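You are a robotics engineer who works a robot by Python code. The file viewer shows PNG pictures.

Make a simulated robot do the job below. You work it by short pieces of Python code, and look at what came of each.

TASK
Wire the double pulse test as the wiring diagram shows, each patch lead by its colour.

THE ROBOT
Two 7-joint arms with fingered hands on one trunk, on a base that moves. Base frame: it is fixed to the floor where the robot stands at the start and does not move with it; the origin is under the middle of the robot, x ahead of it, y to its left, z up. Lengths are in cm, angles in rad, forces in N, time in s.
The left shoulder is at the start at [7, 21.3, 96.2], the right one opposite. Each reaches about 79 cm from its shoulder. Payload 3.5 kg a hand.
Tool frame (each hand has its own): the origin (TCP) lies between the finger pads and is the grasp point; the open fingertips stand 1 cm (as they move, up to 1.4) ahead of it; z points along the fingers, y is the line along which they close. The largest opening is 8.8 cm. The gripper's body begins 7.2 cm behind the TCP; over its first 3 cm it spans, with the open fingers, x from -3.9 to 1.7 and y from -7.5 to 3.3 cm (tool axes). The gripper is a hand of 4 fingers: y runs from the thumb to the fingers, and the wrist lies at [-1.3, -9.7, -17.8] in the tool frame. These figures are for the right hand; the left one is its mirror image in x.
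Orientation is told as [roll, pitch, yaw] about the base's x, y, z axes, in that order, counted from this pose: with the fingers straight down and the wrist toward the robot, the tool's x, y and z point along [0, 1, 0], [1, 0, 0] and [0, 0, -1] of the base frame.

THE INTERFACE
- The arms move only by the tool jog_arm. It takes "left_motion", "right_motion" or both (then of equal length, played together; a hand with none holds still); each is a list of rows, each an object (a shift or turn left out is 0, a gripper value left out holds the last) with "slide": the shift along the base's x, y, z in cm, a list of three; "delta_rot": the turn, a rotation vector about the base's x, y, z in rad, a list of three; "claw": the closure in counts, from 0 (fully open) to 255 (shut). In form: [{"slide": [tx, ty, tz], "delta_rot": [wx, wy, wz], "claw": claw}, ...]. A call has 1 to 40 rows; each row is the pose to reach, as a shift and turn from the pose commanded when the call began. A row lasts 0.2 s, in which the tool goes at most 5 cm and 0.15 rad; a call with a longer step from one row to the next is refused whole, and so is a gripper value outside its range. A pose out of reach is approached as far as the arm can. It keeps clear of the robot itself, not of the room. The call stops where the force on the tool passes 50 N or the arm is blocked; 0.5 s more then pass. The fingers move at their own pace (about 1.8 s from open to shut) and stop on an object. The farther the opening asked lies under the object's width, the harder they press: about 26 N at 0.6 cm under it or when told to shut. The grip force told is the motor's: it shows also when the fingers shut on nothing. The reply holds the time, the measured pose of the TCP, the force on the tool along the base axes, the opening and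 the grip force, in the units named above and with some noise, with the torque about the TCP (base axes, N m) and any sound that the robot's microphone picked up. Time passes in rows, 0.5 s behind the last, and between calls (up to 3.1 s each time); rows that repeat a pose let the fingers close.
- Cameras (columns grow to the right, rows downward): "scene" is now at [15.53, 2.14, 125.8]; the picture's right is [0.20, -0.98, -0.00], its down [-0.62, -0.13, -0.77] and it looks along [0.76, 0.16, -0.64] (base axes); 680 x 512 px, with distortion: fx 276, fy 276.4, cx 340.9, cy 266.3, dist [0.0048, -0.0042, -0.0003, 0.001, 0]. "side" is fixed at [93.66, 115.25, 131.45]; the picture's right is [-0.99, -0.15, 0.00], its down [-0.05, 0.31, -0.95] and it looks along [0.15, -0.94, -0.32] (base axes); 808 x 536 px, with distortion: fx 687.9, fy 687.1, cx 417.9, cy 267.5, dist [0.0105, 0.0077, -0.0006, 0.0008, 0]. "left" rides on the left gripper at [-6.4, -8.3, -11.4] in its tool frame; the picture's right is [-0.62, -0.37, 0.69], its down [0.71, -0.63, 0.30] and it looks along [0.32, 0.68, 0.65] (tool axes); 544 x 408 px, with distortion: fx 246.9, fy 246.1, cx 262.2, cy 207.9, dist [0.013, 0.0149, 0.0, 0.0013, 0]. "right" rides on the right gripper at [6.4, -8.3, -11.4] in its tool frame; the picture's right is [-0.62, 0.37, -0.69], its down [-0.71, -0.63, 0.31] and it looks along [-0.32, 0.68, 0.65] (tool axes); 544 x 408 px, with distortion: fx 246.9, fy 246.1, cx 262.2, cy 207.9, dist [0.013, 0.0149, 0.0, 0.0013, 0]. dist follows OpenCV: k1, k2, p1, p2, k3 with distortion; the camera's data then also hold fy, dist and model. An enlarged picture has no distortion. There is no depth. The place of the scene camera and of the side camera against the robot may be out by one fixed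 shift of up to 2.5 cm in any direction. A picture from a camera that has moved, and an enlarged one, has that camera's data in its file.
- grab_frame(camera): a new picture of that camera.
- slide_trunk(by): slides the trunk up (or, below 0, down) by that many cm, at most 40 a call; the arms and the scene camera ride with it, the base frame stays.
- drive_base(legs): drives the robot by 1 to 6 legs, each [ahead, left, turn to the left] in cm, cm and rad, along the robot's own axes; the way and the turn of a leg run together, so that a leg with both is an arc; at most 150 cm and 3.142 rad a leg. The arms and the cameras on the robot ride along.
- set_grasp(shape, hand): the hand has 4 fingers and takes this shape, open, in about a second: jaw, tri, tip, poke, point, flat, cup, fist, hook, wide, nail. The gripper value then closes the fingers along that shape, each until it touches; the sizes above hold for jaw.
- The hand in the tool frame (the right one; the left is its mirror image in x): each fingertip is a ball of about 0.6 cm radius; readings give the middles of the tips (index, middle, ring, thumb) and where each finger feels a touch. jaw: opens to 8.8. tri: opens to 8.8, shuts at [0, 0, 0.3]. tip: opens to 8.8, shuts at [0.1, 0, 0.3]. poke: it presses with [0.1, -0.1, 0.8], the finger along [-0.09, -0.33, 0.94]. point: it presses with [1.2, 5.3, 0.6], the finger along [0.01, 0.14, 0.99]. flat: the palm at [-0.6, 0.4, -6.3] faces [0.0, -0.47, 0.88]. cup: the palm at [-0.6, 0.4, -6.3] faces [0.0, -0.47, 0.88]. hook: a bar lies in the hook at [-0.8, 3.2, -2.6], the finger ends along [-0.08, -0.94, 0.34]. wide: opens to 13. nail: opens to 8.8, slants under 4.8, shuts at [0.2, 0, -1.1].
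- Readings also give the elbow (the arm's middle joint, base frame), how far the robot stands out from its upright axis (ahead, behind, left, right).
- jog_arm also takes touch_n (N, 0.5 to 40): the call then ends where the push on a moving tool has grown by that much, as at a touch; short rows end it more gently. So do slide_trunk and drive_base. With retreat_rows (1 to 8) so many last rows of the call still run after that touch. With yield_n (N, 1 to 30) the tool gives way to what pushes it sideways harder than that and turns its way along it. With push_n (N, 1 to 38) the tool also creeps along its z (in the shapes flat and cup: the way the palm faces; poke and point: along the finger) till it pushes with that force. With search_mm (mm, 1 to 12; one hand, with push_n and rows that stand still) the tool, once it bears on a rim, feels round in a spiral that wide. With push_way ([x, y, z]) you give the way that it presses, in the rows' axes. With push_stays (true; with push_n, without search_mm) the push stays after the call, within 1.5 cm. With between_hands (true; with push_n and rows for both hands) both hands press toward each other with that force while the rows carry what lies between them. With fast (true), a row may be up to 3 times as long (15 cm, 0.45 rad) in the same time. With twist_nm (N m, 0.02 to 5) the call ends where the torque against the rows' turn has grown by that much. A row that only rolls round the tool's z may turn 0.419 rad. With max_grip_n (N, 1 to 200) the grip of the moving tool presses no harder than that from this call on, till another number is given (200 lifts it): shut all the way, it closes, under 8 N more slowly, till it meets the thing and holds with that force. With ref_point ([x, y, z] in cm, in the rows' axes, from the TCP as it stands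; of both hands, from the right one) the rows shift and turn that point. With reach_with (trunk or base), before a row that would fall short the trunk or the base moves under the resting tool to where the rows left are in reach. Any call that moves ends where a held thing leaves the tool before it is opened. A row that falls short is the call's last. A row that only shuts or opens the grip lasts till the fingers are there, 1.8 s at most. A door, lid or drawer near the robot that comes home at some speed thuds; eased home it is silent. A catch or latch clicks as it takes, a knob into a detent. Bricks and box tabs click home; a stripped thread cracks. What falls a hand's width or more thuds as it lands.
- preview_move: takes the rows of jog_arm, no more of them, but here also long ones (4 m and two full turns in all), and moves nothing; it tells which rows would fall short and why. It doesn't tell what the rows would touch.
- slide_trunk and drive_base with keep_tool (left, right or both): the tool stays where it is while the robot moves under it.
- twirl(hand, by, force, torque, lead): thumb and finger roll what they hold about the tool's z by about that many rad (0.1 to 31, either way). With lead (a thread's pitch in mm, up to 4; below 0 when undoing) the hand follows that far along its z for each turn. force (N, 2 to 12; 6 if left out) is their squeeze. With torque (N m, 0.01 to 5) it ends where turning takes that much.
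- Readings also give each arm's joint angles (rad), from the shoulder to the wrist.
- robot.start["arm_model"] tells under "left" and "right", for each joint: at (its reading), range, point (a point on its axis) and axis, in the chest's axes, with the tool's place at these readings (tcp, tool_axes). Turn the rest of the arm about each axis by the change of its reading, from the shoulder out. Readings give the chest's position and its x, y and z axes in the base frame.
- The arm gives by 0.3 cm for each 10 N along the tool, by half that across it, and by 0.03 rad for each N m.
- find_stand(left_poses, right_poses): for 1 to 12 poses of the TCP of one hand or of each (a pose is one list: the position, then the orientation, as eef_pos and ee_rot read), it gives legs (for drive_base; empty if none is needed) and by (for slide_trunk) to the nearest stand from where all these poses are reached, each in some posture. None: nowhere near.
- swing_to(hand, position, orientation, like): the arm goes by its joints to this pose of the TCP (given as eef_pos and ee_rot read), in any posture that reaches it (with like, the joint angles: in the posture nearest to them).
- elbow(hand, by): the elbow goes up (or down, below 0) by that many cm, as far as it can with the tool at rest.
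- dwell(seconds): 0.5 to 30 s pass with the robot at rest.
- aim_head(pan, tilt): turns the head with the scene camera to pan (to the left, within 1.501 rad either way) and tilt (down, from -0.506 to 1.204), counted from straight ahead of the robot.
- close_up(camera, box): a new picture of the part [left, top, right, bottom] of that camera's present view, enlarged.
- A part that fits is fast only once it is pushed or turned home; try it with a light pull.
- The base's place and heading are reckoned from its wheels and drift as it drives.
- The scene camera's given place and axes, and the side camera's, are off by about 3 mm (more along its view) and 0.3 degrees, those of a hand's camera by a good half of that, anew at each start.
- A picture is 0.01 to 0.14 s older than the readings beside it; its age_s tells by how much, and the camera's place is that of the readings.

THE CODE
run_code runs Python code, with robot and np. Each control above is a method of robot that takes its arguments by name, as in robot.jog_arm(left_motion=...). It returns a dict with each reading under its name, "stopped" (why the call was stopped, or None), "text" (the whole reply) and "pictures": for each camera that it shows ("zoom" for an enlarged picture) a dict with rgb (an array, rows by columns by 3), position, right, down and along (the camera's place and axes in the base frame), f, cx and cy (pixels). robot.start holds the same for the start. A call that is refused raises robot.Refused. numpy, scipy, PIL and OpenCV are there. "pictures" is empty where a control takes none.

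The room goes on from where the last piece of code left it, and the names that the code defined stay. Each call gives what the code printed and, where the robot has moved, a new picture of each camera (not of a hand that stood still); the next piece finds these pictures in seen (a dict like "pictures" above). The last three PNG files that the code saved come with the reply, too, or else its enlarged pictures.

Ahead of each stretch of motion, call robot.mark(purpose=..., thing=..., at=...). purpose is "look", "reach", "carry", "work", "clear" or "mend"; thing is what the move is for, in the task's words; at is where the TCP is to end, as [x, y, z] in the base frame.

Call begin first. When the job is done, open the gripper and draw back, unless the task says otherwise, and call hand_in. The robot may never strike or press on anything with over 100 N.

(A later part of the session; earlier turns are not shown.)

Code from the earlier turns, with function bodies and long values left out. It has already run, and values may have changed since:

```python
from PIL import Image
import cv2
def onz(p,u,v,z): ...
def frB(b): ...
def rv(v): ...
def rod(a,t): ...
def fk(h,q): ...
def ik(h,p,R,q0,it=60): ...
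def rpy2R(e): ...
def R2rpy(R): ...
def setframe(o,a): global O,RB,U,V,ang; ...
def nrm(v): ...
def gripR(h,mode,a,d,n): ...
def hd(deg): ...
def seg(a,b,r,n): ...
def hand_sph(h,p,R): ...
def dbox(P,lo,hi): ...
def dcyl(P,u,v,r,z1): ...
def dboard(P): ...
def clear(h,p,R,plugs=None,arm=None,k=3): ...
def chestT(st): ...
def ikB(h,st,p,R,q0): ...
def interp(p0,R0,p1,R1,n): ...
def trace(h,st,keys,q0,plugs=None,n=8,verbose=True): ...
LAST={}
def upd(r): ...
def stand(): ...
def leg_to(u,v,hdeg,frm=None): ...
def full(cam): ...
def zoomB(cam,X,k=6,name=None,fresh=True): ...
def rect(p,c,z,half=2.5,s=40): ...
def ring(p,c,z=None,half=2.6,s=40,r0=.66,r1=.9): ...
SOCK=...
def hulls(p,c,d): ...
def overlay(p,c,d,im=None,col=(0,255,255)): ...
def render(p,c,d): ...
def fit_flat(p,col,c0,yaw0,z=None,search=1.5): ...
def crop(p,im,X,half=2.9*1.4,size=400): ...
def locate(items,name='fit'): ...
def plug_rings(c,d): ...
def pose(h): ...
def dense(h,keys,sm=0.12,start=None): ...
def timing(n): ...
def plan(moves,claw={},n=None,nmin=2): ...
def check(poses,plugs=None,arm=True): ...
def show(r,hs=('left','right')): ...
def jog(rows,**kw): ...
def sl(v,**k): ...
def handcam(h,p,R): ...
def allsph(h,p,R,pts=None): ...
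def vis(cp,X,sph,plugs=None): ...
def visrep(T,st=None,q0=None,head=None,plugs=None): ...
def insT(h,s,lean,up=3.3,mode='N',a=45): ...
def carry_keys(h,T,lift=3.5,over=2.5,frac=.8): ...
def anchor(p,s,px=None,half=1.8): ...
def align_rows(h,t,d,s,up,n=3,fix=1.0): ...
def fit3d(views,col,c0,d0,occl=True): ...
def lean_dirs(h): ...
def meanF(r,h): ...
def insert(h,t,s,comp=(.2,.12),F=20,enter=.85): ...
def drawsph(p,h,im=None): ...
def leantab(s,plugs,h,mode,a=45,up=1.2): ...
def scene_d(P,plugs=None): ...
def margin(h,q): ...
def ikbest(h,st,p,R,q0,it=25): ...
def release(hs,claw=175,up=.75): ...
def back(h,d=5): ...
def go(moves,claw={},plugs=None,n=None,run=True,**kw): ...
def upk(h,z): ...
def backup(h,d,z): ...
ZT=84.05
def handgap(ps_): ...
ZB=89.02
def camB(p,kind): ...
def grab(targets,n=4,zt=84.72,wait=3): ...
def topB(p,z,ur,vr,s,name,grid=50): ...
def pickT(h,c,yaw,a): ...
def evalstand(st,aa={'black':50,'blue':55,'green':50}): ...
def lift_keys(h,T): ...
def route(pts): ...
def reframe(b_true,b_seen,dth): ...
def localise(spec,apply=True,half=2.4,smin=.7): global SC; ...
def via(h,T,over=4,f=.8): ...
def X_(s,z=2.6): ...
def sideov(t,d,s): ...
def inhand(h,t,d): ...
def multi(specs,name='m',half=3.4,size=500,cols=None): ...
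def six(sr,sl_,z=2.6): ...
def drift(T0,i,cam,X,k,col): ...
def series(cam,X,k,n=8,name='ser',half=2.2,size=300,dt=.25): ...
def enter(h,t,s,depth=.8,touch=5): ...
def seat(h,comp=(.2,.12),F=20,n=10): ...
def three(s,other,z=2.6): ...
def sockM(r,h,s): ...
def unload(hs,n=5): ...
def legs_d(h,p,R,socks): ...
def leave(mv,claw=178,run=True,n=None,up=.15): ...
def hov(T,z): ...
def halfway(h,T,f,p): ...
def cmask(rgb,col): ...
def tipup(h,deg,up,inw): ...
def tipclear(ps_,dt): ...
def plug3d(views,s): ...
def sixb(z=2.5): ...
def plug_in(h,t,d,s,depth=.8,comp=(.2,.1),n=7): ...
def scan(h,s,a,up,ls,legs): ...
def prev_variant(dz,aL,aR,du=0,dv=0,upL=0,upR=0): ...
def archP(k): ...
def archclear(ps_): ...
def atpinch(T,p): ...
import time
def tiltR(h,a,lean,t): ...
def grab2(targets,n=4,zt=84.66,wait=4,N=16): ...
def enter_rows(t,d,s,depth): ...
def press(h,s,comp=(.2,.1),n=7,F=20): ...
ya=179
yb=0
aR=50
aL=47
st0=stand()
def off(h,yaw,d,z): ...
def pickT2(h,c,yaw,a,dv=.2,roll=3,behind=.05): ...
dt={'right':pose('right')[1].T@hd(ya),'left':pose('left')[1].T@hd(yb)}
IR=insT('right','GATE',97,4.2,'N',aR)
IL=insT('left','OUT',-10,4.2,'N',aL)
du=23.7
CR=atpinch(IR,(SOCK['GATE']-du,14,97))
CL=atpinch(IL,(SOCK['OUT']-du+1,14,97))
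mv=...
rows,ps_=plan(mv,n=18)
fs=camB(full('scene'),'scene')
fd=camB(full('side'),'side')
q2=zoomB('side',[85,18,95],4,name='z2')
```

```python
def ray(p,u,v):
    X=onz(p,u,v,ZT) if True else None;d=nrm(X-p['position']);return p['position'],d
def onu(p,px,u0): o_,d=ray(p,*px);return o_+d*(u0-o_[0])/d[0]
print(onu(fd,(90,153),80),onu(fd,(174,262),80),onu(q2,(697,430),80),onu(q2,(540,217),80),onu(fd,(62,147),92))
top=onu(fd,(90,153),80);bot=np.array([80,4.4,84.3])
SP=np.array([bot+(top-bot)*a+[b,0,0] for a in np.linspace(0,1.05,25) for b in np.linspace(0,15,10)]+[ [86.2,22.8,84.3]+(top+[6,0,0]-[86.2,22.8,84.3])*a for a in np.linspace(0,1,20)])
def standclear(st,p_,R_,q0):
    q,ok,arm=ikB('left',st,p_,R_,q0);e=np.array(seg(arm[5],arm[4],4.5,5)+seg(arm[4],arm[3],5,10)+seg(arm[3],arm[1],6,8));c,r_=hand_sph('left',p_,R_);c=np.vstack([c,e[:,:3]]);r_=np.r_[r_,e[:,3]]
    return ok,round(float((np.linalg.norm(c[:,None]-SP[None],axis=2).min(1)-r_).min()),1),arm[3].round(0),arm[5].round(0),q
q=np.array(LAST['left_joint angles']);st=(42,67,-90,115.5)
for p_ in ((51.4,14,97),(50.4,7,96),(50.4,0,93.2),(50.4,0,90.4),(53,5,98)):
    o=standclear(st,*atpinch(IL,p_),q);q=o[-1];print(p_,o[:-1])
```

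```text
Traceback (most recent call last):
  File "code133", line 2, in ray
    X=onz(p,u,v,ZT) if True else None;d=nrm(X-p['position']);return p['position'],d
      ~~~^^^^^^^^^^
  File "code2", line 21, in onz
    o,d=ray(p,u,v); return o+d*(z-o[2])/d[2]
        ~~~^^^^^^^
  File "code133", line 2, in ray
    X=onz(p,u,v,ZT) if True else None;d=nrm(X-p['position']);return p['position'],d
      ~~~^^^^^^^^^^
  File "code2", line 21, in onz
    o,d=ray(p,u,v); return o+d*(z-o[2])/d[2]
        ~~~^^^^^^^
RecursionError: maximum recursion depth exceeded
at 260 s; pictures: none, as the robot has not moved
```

```python
import linecache
def ray(p,u,v):
    if p.get('dist') is not None and np.any(np.array(p['dist'])!=0):
        K=np.array([[p['f'],0,p['cx']],[0,p.get('fy',p['f']),p['cy']],[0,0,1.]])
        x,y=cv2.undistortPoints(np.array([[[u,v]]],float),K,np.array(p['dist'],float))[0,0]
    else:
        x=(u-p['cx'])/p['f']; y=(v-p['cy'])/p.get('fy',p['f'])
    d=np.array(p['along'])+x*np.array(p['right'])+y*np.array(p['down'])
    return np.array(p['position'],float),d/np.linalg.norm(d)
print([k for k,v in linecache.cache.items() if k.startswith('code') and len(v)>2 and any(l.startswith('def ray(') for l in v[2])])
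print(onz(fs,113,298,ZT))
def onu(p,px,u0): o_,d=ray(p,*px);return o_+d*(u0-o_[0])/d[0]
print(onu(fd,(90,153),80),onu(fd,(174,262),80),onu(q2,(697,430),80),onu(q2,(540,217),80),onu(fd,(62,147),92))
top=onu(fd,(90,153),80);bot=np.array([80,4.4,84.3])
SP=np.array([bot+(top-bot)*a+[b,0,0] for a in np.linspace(0,1.05,25) for b in np.linspace(0,15,10)]+[np.array([86.2,22.8,84.3])+(top+[6,0,0]-[86.2,22.8,84.3])*a for a in np.linspace(0,1,20)])
def standclear(st,p_,R_,q0):
    q,ok,arm=ikB('left',st,p_,R_,q0);e=np.array(seg(arm[5],arm[4],4.5,5)+seg(arm[4],arm[3],5,10)+seg(arm[3],arm[1],6,8));c,r_=hand_sph('left',p_,R_);c=np.vstack([c,e[:,:3]]);r_=np.r_[r_,e[:,3]]
    return ok,round(float((np.linalg.norm(c[:,None]-SP[None],axis=2).min(1)-r_).min()),1),arm[3].round(0),arm[5].round(0),q
q=np.array(LAST['left_joint angles']);st=(42,67,-90,115.5)
for p_ in ((51.4,14,97),(50.4,7,96),(50.4,0,93.2),(50.4,0,90.4),(53,5,98)):
    o=standclear(st,*atpinch(IL,p_),q);q=o[-1];print(p_,o[:-1])
```

```text
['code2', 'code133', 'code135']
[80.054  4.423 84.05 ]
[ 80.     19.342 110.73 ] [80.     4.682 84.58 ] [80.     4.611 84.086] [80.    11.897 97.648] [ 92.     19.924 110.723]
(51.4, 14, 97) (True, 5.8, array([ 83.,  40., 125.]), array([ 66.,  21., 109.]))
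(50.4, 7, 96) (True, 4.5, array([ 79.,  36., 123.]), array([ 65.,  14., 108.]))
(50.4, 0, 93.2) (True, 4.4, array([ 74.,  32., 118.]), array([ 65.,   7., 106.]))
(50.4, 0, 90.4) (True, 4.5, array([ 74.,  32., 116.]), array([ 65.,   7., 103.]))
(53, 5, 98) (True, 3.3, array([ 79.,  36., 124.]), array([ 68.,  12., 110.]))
at 260 s; pictures: none, as the robot has not moved
```

```python
robot.mark(purpose='carry',thing='green patch lead to GATE and OUT',at=[float(x) for x in frB(IR[0])])
r=upd(robot.drive_base(legs=[leg_to(39.5,67,-90.5)]));show(r);print(np.round(stand(),2))
M=localise({'left':['OUT','SYNC'],'right':['GATE','SENSE'],'scene':['SENSE','GATE','OUT','SYNC'],'side':['GATE','SENSE','OUT']},apply=False)
```

```text
stopped: None t 262.3
left [49.4   13.969 97.3  ] F [ 0.545  0.269 -1.6  ] w 0.67 g 4.0 tips [-0.08, 0.82, 0.38] [0.09, -1.12, 0.32] elbow [ 81.  40. 125.] q [2.136, 0.85, 0.66, 1.929, 0.066, -0.04, -0.379]
right [20.79  13.865 97.18 ] F [-0.675  0.253  0.2  ] w 0.85 g 3.9 tips [0.14, 1.07, 0.39] [-0.06, -1.05, 0.18] elbow [ 22.  37. 133.] q [2.286, -0.072, 0.635, 2.014, 1.227, 0.176, 1.946]
  > left_touch: [[-0.06, 0.39, 0.32], -, -, [0.07, -0.85, 0.33]]
  > right_touch: [[0.02, 0.69, 0.3], -, -, [-0.1, -0.56, 0.4]]
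[ 39.43  67.1  -90.99 115.56]
   right GATE [-0.302  0.328] 0.95
   right SENSE [-0.254  0.285] 0.96
   scene OUT [-0.292  0.24 ] 0.78
   side GATE [ 0.176 -0.092] 0.97
   side SENSE [ 0.117 -0.087] 0.98
at 262 s; pictures: scene, right, left, side, 891_zoom.png, 892_zoom.png, 893_zoom.png
```

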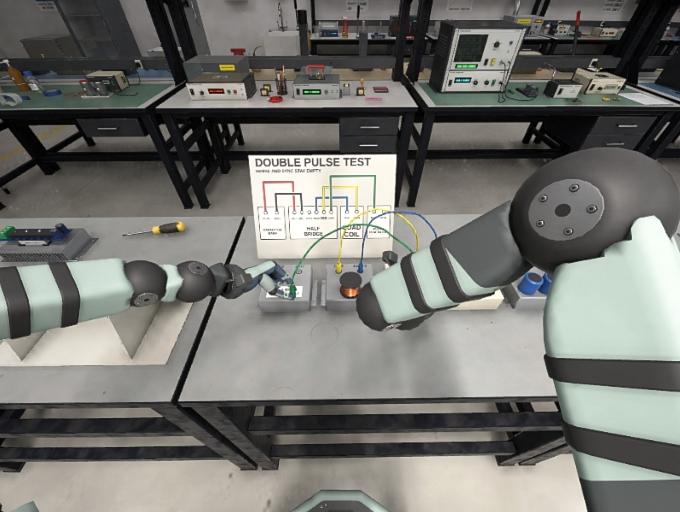

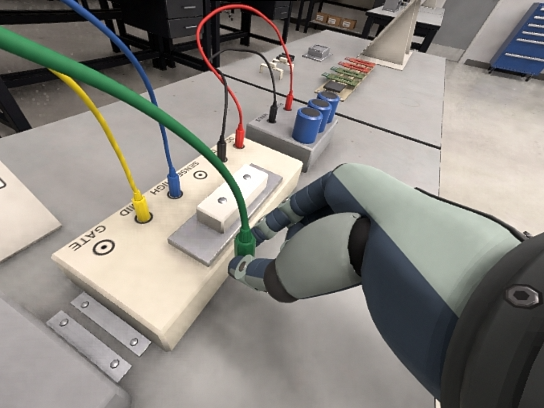

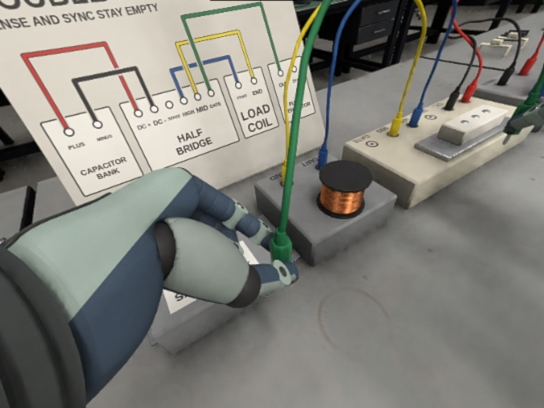

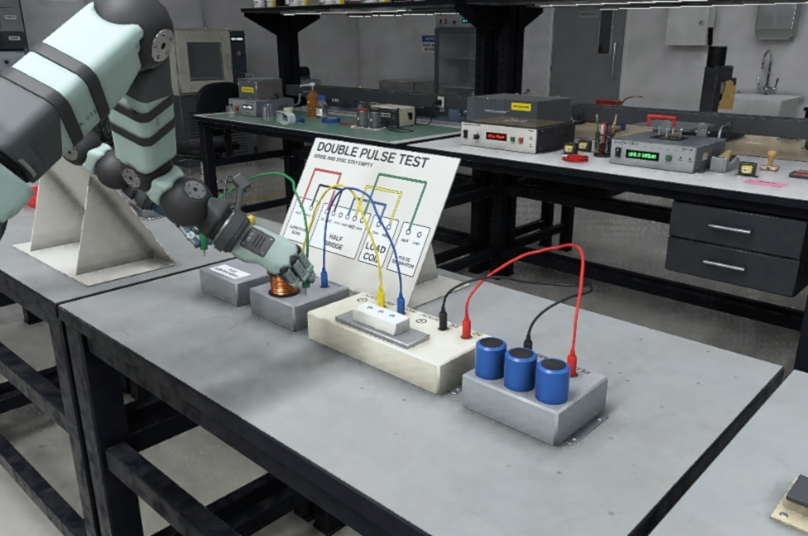

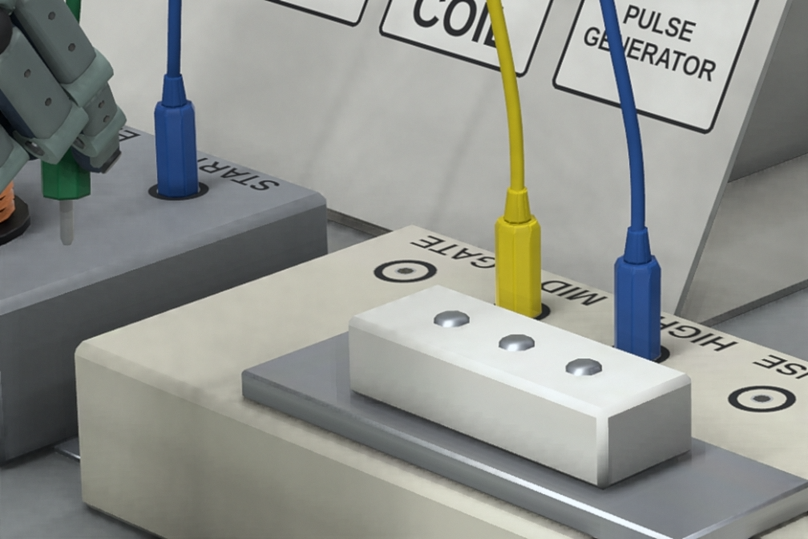

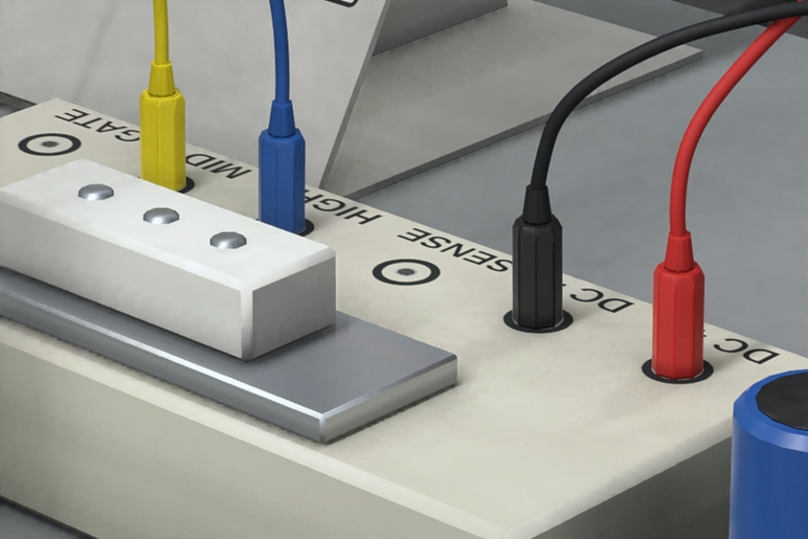

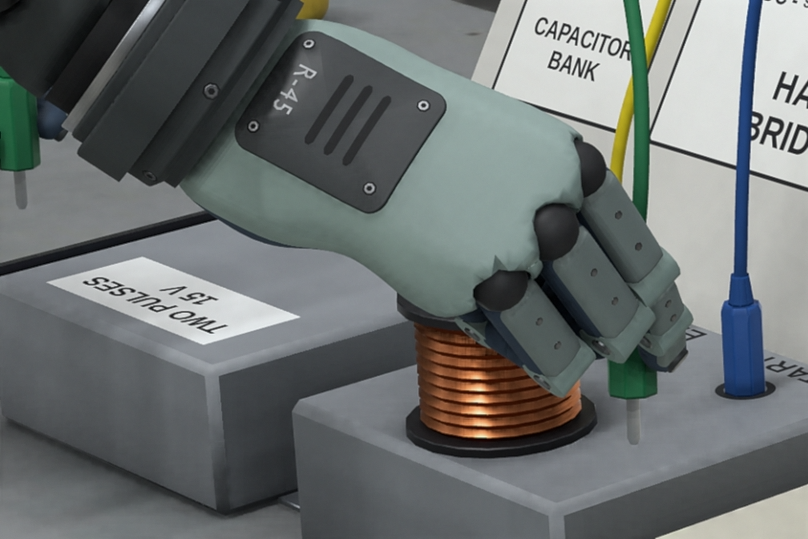

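```python
reframe((23.14,0),(22.86,.28),-.001);print(np.round(stand(),2))
M=localise({'right':['GATE','SENSE'],'scene':['OUT'],'side':['GATE']},apply=False)
IR=insT('right','GATE',97,4.2,'N',aR);IL=insT('left','OUT',-10,4.2,'N',aL)
mv={'right':[(IR[0]+[0,4,2.6],IR[1]),IR],'left':[(IL[0]+[0,4,2.6],IL[1]),IL]}
rows,ps_=plan(mv,n=10);tipclear(ps_,dt);archclear(ps_);go(mv,n=10,run=False)
for l in (92,97,102): print(l);archclear({'right':[insT('right','GATE',l,u_,'N',aR) for u_ in (4.2,3,1.4)]})
print(handcam('right',*IR)['position'])
q=zoomB('scene',[53,0,ZB],7,name='z1')
```

```text
[ 39.64  66.84 -90.93 115.56]
   right GATE [-0.018  0.051] 0.95
   right SENSE [ 0.026 -0.009] 0.96
   scene OUT [-0.026 -0.022] 0.77
   side GATE [ 0.176 -0.092] 0.97
right pin tip [(1.1, 'hb'), (4.0, 'plugMID'), (4.3, 'module')]
left pin tip [(1.1, 'pg'), (6.1, 'table'), (7.8, 'coilbox')]
right arches {'red': (19.2, 'mid', 9), 'yellow': (1.3, 'idx', 9), 'blue': (2.9, 'cam', 9)}
left arches {'red': (49.8, 'idx', 7), 'yellow': (10.6, 'idx', 7), 'blue': (16.7, 'idx', 8)}
right 10 rows; ik ok [(1.8, 'idx', 'plugMID', 9), (3.7, 'ring', 'module', 9), (4.2, 'ring', 'hb', 9), (5.6, 'mid', 'plugHIGH', 9)] q [ 1.96 -0.19  0.46  1.23  1.05  0.05  1.51] elbow [ 25.  32. 124.]
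left 10 rows; ik ok [(4.0, 'ring', 'pg', 9), (9.0, 'idx', 'coilbox', 9), (9.0, 'ring', 'table', 9), (10.0, 'ring', 'board', 9)] q [ 1.76  0.52  0.77  1.11 -0.07 -0.44 -0.32] elbow [ 73.  32. 119.]
['every row is in reach']
92
right arches {'red': (19.4, 'mid', 1), 'yellow': (1.5, 'cam', 0), 'blue': (1.6, 'cam', 2)}
97
right arches {'red': (19.2, 'mid', 0), 'yellow': (1.3, 'idx', 0), 'blue': (2.2, 'cam', 2)}
102
right arches {'red': (19.0, 'mid', 1), 'yellow': (1.1, 'idx', 0), 'blue': (2.9, 'cam', 2)}
[ 31.061   3.597 106.281]
at 262 s; pictures: scene, side, z1.png
```

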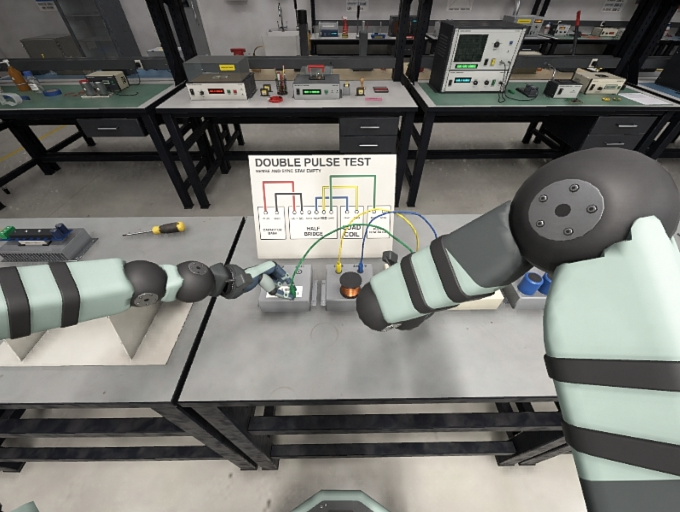

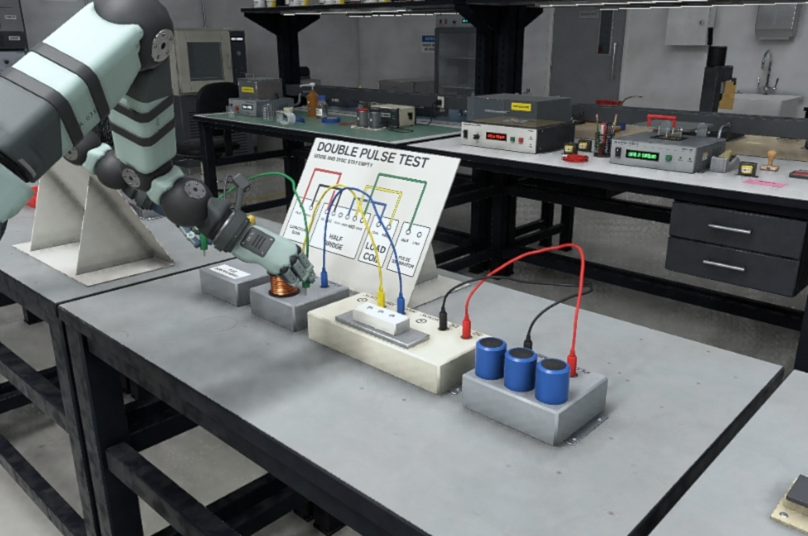

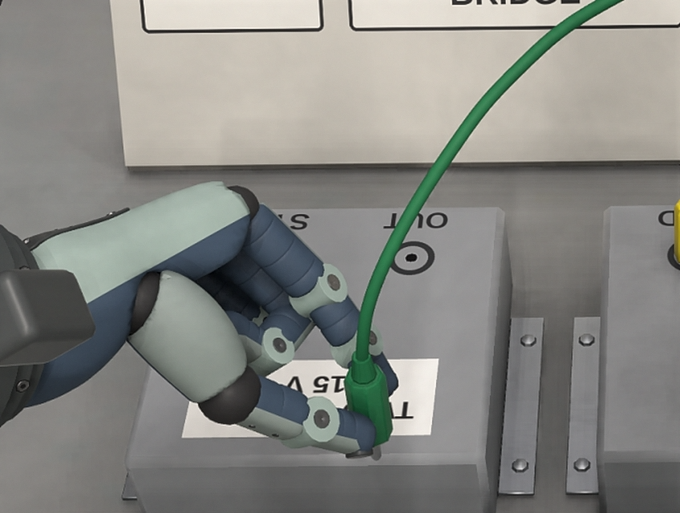

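```python
robot.mark(purpose='carry',thing='green patch lead to GATE and OUT',at=[float(x) for x in frB(IR[0])])
r=go(mv,n=11)
time.sleep(2.5)
def six(z,half): return multi([('side',X_('GATE',z),9),('left',X_('GATE',z),4.5),('right',X_('GATE',z),3.5),('scene',X_('OUT',z),8),('left',X_('OUT',z),3.5),('side',X_('OUT',z),9)],half=half)
T=six(2.6,3.4)
```

```text
right 11 rows; ik ok [(1.8, 'idx', 'plugMID', 10), (3.7, 'ring', 'module', 10), (4.2, 'ring', 'hb', 10), (5.6, 'mid', 'plugHIGH', 10)] q [ 1.96 -0.19  0.46  1.23  1.05  0.05  1.51] elbow [ 25.  32. 124.]
left 11 rows; ik ok [(4.0, 'ring', 'pg', 10), (9.0, 'idx', 'coilbox', 10), (9.0, 'ring', 'table', 10), (10.0, 'ring', 'board', 10)] q [ 1.76  0.52  0.77  1.11 -0.07 -0.43 -0.32] elbow [ 73.  32. 119.]
['every row is in reach']
stopped: None t 264.9
right [23.164  0.184 93.33 ] F [-0.473 -0.711 -0.4  ] w 0.77 g 3.3 tips [0.14, 1.07, 0.39] [-0.02, -0.95, 0.32] elbow [ 25.  33. 124.] q [1.976, -0.197, 0.466, 1.246, 1.061, 0.042, 1.525]
left [50.316 -0.057 93.46 ] F [ 0.64  -0.032 -0.3  ] w 0.4 g 3.7 tips [-0.1, 0.88, 0.38] [0.09, -1.12, 0.32] elbow [ 73.  33. 119.] q [1.789, 0.527, 0.75, 1.15, -0.075, -0.415, -0.311]
  > left_touch: [[-0.12, 0.55, 0.39], -, -, [0.16, -0.78, 0.29]]
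  > right_touch: [[0.1, 0.61, 0.25], -, -, [0.06, -0.49, 0.25]]
  > left joints allow a turn about the tool's z of: [0.698, -1.396]
  > right joints allow a turn about the tool's z of: [2.618, -1.222]
at 265 s; pictures: scene, right, left, side, m.png
```

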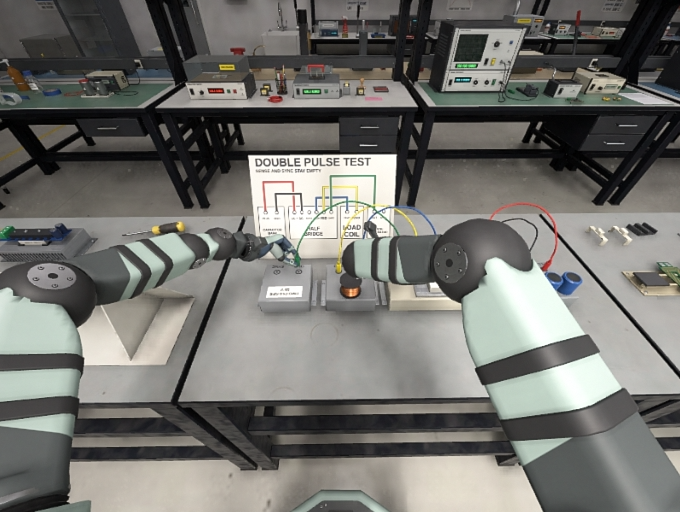

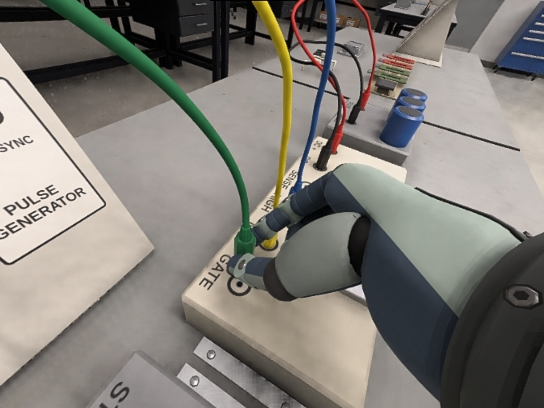

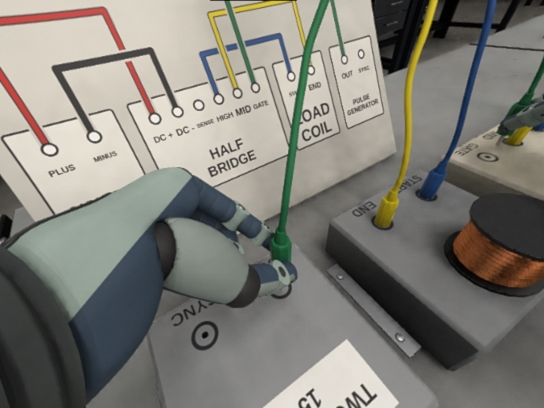

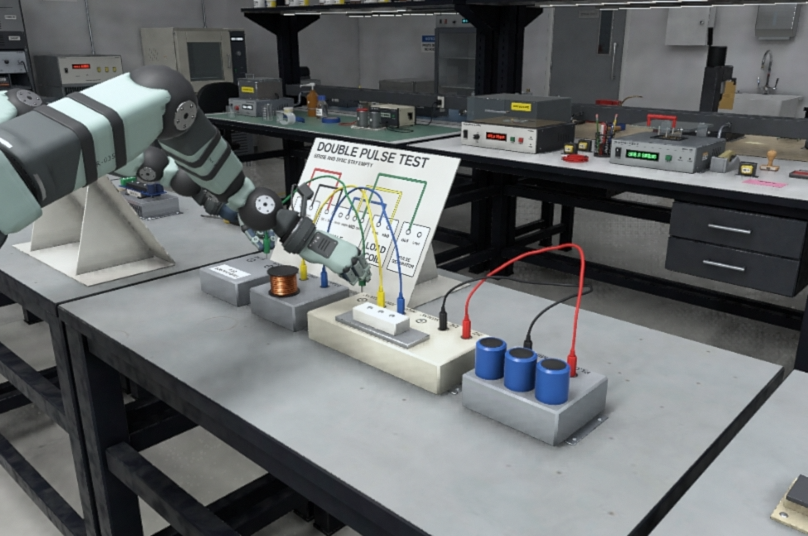

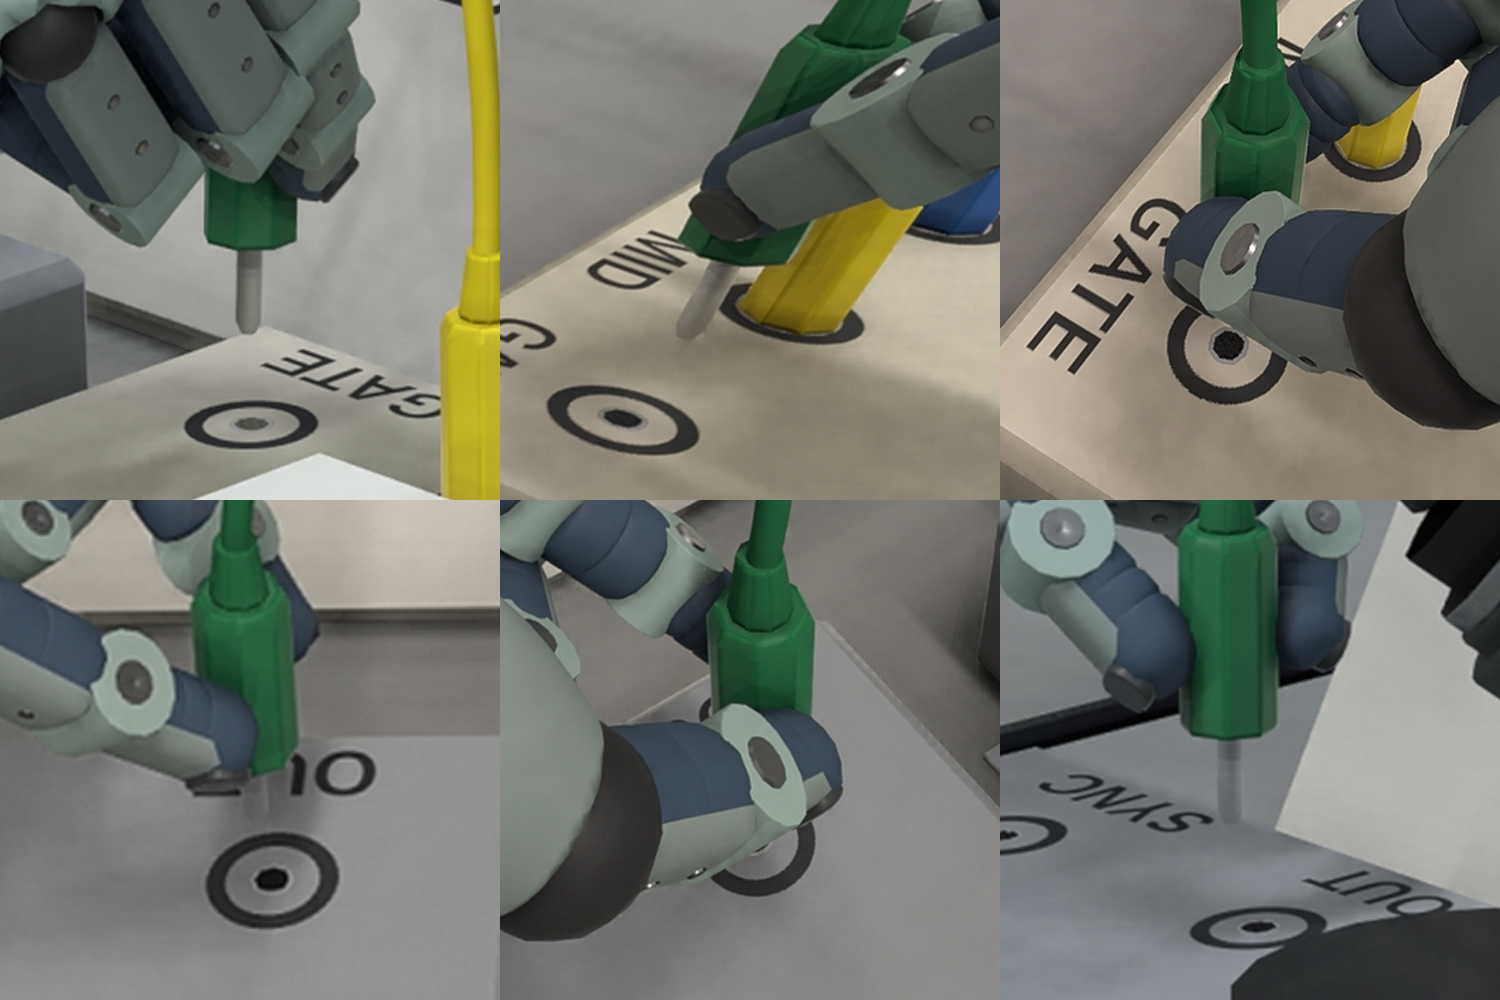

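```python
a0=anchor(T[0],'GATE',(251,424));a1=anchor(T[1],'GATE',(123,419));a2=anchor(T[2],'GATE',(228,345))
a3=anchor(T[3],'OUT',(272,379));a5=anchor(T[5],'OUT',(258,427))
tR,dR,imR=plug3d([(a0,(248,333),None,(250,245),(251,190)),(a1,(185,337),None,(226,257),(352,35)),(a2,None,None,(260,60),(255,130))],'GATE')
tL,dL,imL=plug3d([(a3,(257,317),(237,43)),(a5,(231,322),None,(229,235),(226,30))],'OUT')
inhand('right',tR,dR);inhand('left',tL,dL)
ims=imR+imL+[overlay(T[4],tL-dL*2.8,dL)[50:450,50:450]]
Image.fromarray(np.vstack([np.hstack(ims[:3]),np.hstack(ims[3:])])).save('fit.png')
```

```text
hole side [ 0.159 -0.074  0.   ]
   hole left [ 0.379 -0.104  0.   ]
   hole right [ 0.117 -0.067  0.   ]
   hole scene [-0.011 -0.025  0.   ]
   hole side [ 0.202 -0.061  0.   ]
GATE tip - hole [-0.067  0.079  1.321] dir [ 0.021  0.056 -0.998] res 0.022
OUT tip - hole [0.003 0.317 1.537] dir [ 0.056  0.026 -0.998] res 0.004
right tip in tool [-1.845  0.091  2.354] dir in tool [-0.681 -0.031  0.732] a 47.0
left tip in tool [ 1.97  -0.37   2.134] dir in tool [ 0.716 -0.032  0.697] a 44.2
at 265 s; pictures: fit.png
```

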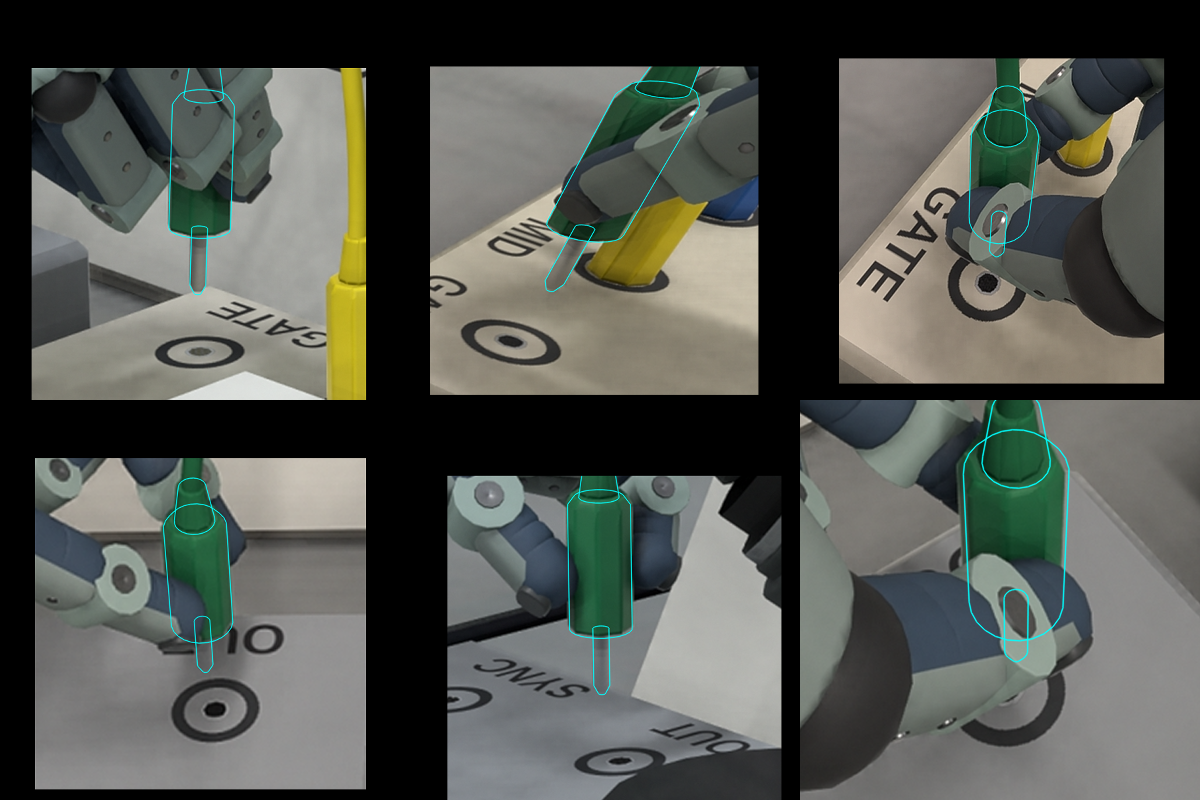

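```python
rows={'right_motion':align_rows('right',tR,dR,'GATE',.3,n=5,fix=.85),'left_motion':align_rows('left',tL,dL,'OUT',.35,n=5,fix=.85)}
robot.mark(purpose='work',thing='green plugs into GATE and OUT',at=[float(x) for x in frB([SOCK['GATE'],0,ZB+1.6])])
r=jog(rows,touch_n=5)
time.sleep(2)
T=six(2.2,3.0)
```

```text
stopped: None t 266.6
right [23.365  0.316 92.48 ] F [-0.198  0.104 -0.2  ] w 0.81 g 3.8 tips [0.14, 1.07, 0.39] [0.04, -0.97, 0.29] elbow [ 25.  32. 123.] q [1.944, -0.215, 0.456, 1.258, 1.073, 0.105, 1.587]
left [50.684 -0.174 92.27 ] F [ 0.5   -0.009 -0.9  ] w 0.4 g 3.4 tips [-0.1, 0.88, 0.38] [0.09, -1.12, 0.32] elbow [ 73.  33. 117.] q [1.723, 0.539, 0.775, 1.108, -0.141, -0.422, -0.321]
  > left_touch: [[-0.11, 0.51, 0.41], -, -, [0.0, -0.72, 0.33]]
  > right_touch: [[0.14, 0.66, 0.31], -, -, [-0.02, -0.49, 0.27]]
  > left joints allow a turn about the tool's z of: [0.698, -1.396]
  > right joints allow a turn about the tool's z of: [2.269, -1.222]
at 267 s; pictures: scene, right, left, side, m.png
```

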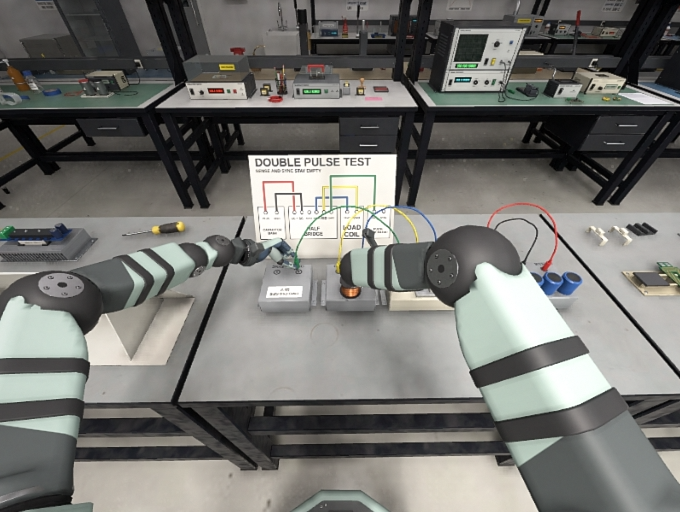

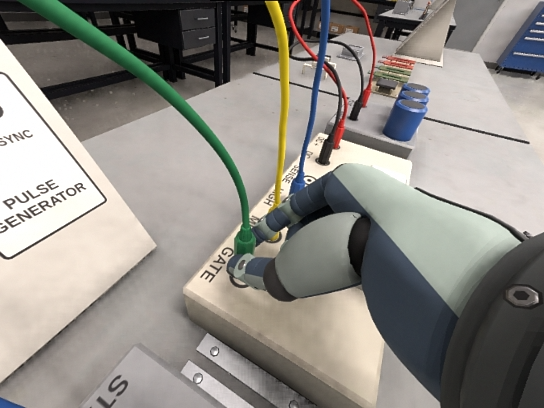

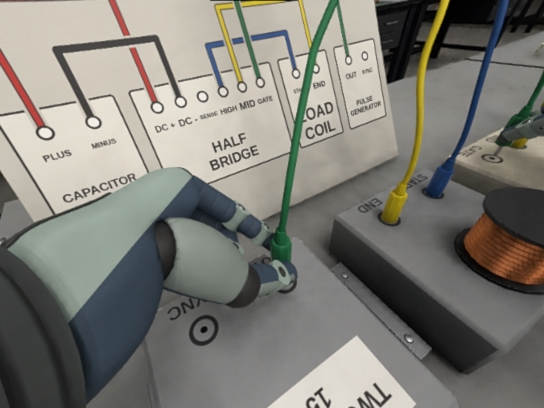

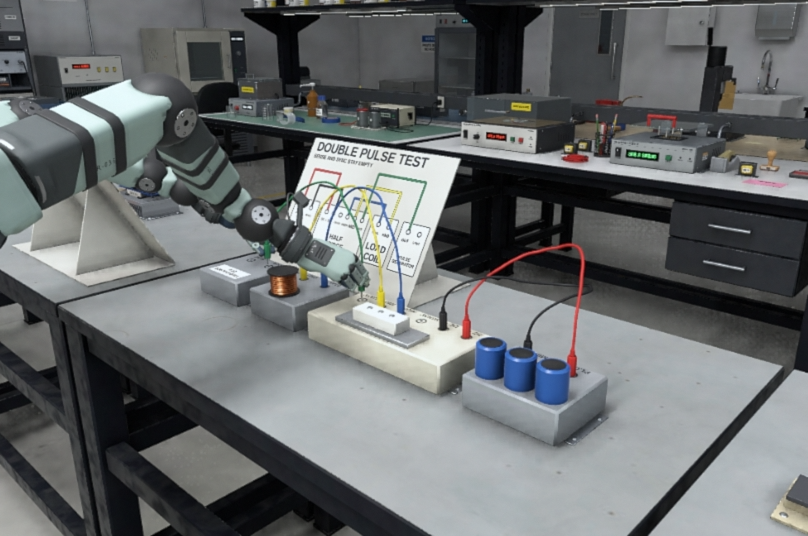

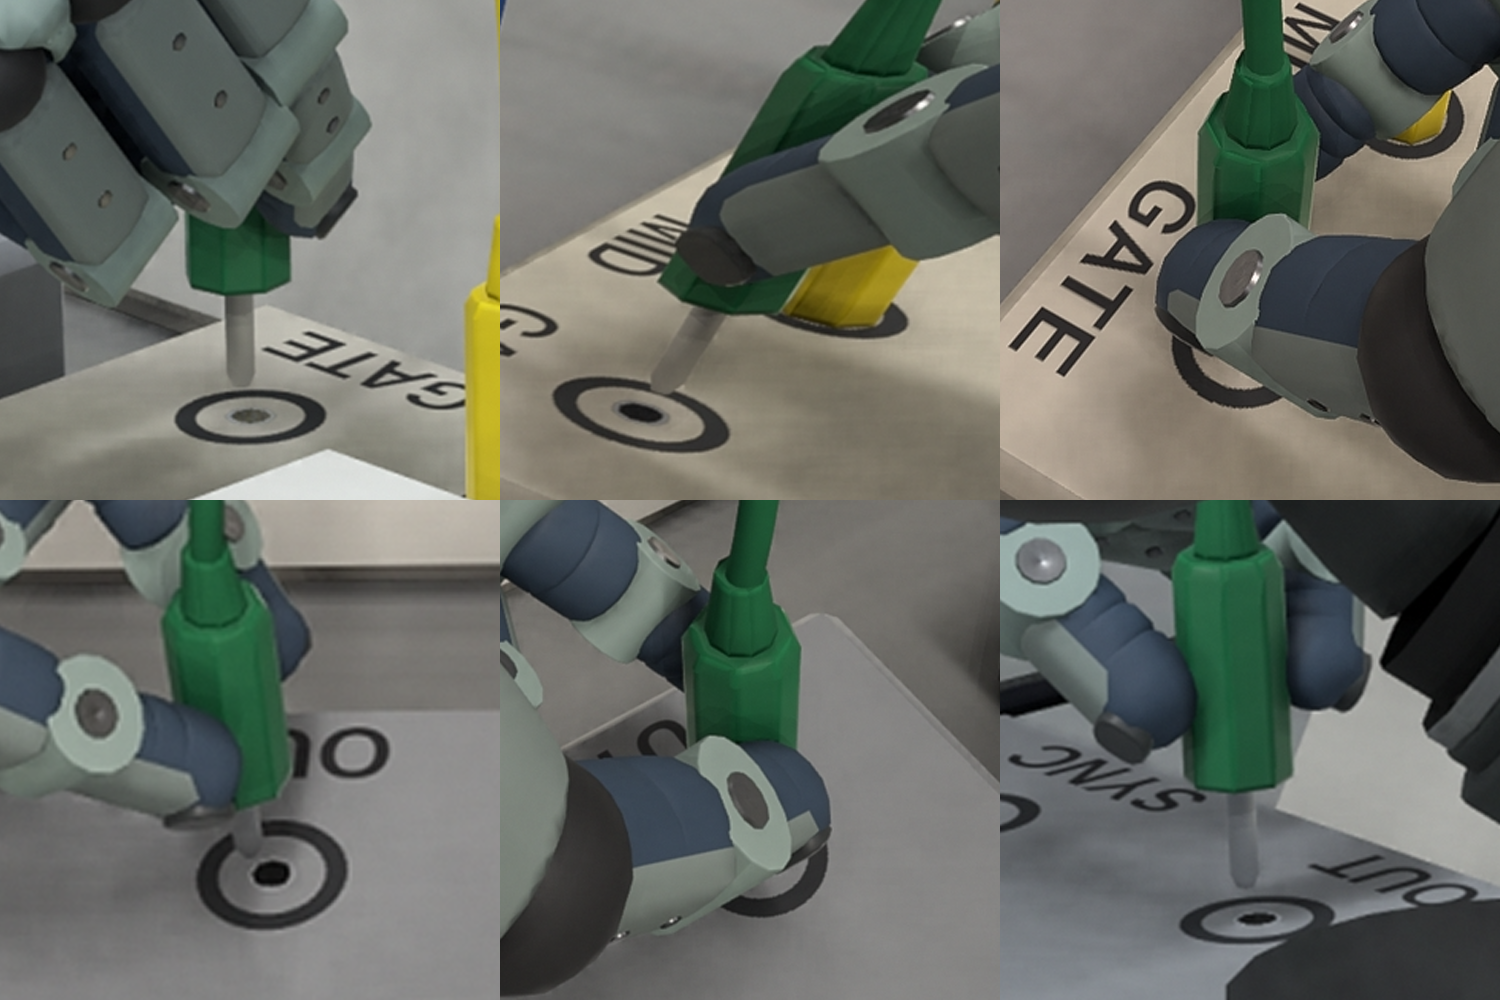

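```python
a0=anchor(T[0],'GATE',(250,416));a1=anchor(T[1],'GATE',(141,412))
a3=anchor(T[3],'OUT',(271,373));a5=anchor(T[5],'OUT',(257,419))
tR,dR,imR=plug3d([(a0,(241,386),None,(239,290),(238,235)),(a1,(161,391),None,(212,304),(365,60))],'GATE')
tL,dL,imL=plug3d([(a3,(250,357),(207,55)),(a5,(244,387),None,(240,287),(227,55))],'OUT')
inhand('right',tR,dR);inhand('left',tL,dL)
ims=imR+[overlay(T[2],tR-dR*2.8,dR)[50:450,50:450]]+imL+[overlay(T[4],tL-dL*2.8,dL)[50:450,50:450]]
Image.fromarray(np.vstack([np.hstack(ims[:3]),np.hstack(ims[3:])])).save('fit.png')
```

```text
hole side [ 0.164 -0.074  0.   ]
   hole left [ 0.126 -0.018  0.   ]
   hole scene [-0.012 -0.03  -0.   ]
   hole side [ 0.2   -0.062  0.   ]
GATE tip - hole [0.077 0.07  0.33 ] dir [ 0.     0.015 -1.   ] res 0.012
OUT tip - hole [0.217 0.016 0.291] dir [ 0.012  0.016 -1.   ] res 0.024
right tip in tool [-1.945  0.11   2.467] dir in tool [-0.685 -0.023  0.728] a 46.8
left tip in tool [ 2.008 -0.244  2.17 ] dir in tool [ 0.716 -0.043  0.697] a 44.2
at 267 s; pictures: fit.png
```

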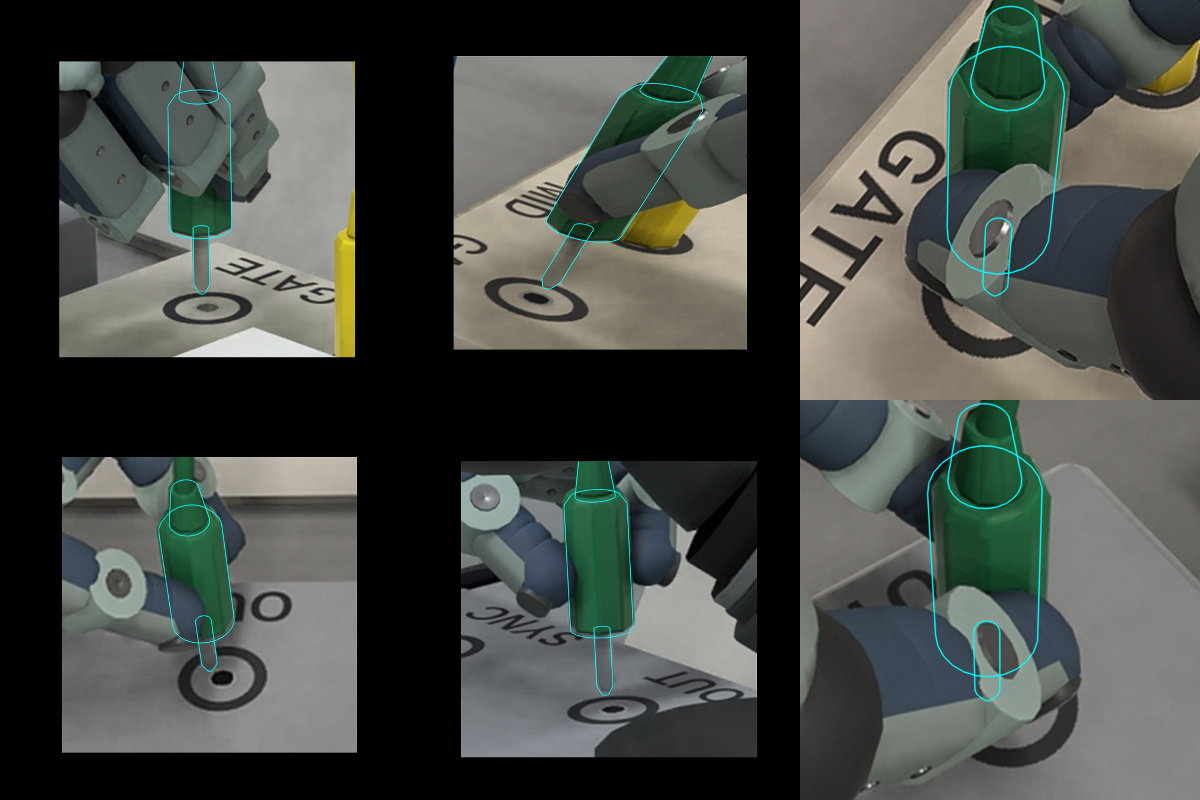

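```python
z0={h:pose(h)[0][2] for h in('left','right')}
r=jog({'right_motion':enter_rows(tR,dR,'GATE',.62),'left_motion':enter_rows(tL,dL,'OUT',.62)},touch_n=4)
print('depth R',z0['right']-pose('right')[0][2]-(tR[2]-ZB),'L',z0['left']-pose('left')[0][2]-(tL[2]-ZB))
T=six(2.2,3.0)
```

```text
stopped: None t 268.0
right [23.267  0.332 91.42 ] F [-1.     0.019  2.3  ] w 1.0 g 3.8 tips [0.14, 1.07, 0.39] [0.04, -0.97, 0.29] elbow [ 25.  32. 123.] q [1.92, -0.218, 0.447, 1.243, 1.068, 0.115, 1.59]
left [50.457 -0.116 91.51 ] F [0.009 0.5   1.7  ] w 0.56 g 3.4 tips [-0.1, 0.88, 0.38] [-0.06, -1.18, 0.19] elbow [ 74.  33. 117.] q [1.696, 0.529, 0.778, 1.087, -0.154, -0.419, -0.323]
  > left_touch: [[-0.1, 0.58, 0.43], -, -, [0.0, -0.68, 0.32]]
  > right_touch: [[0.05, 0.7, 0.26], -, -, [0.03, -0.5, 0.22]]
  > left joints allow a turn about the tool's z of: [0.698, -1.396]
  > right joints allow a turn about the tool's z of: [2.443, -1.047]
depth R 0.7303548474513946 L 0.46897469335583253
at 268 s; pictures: scene, right, left, side, m.png
```

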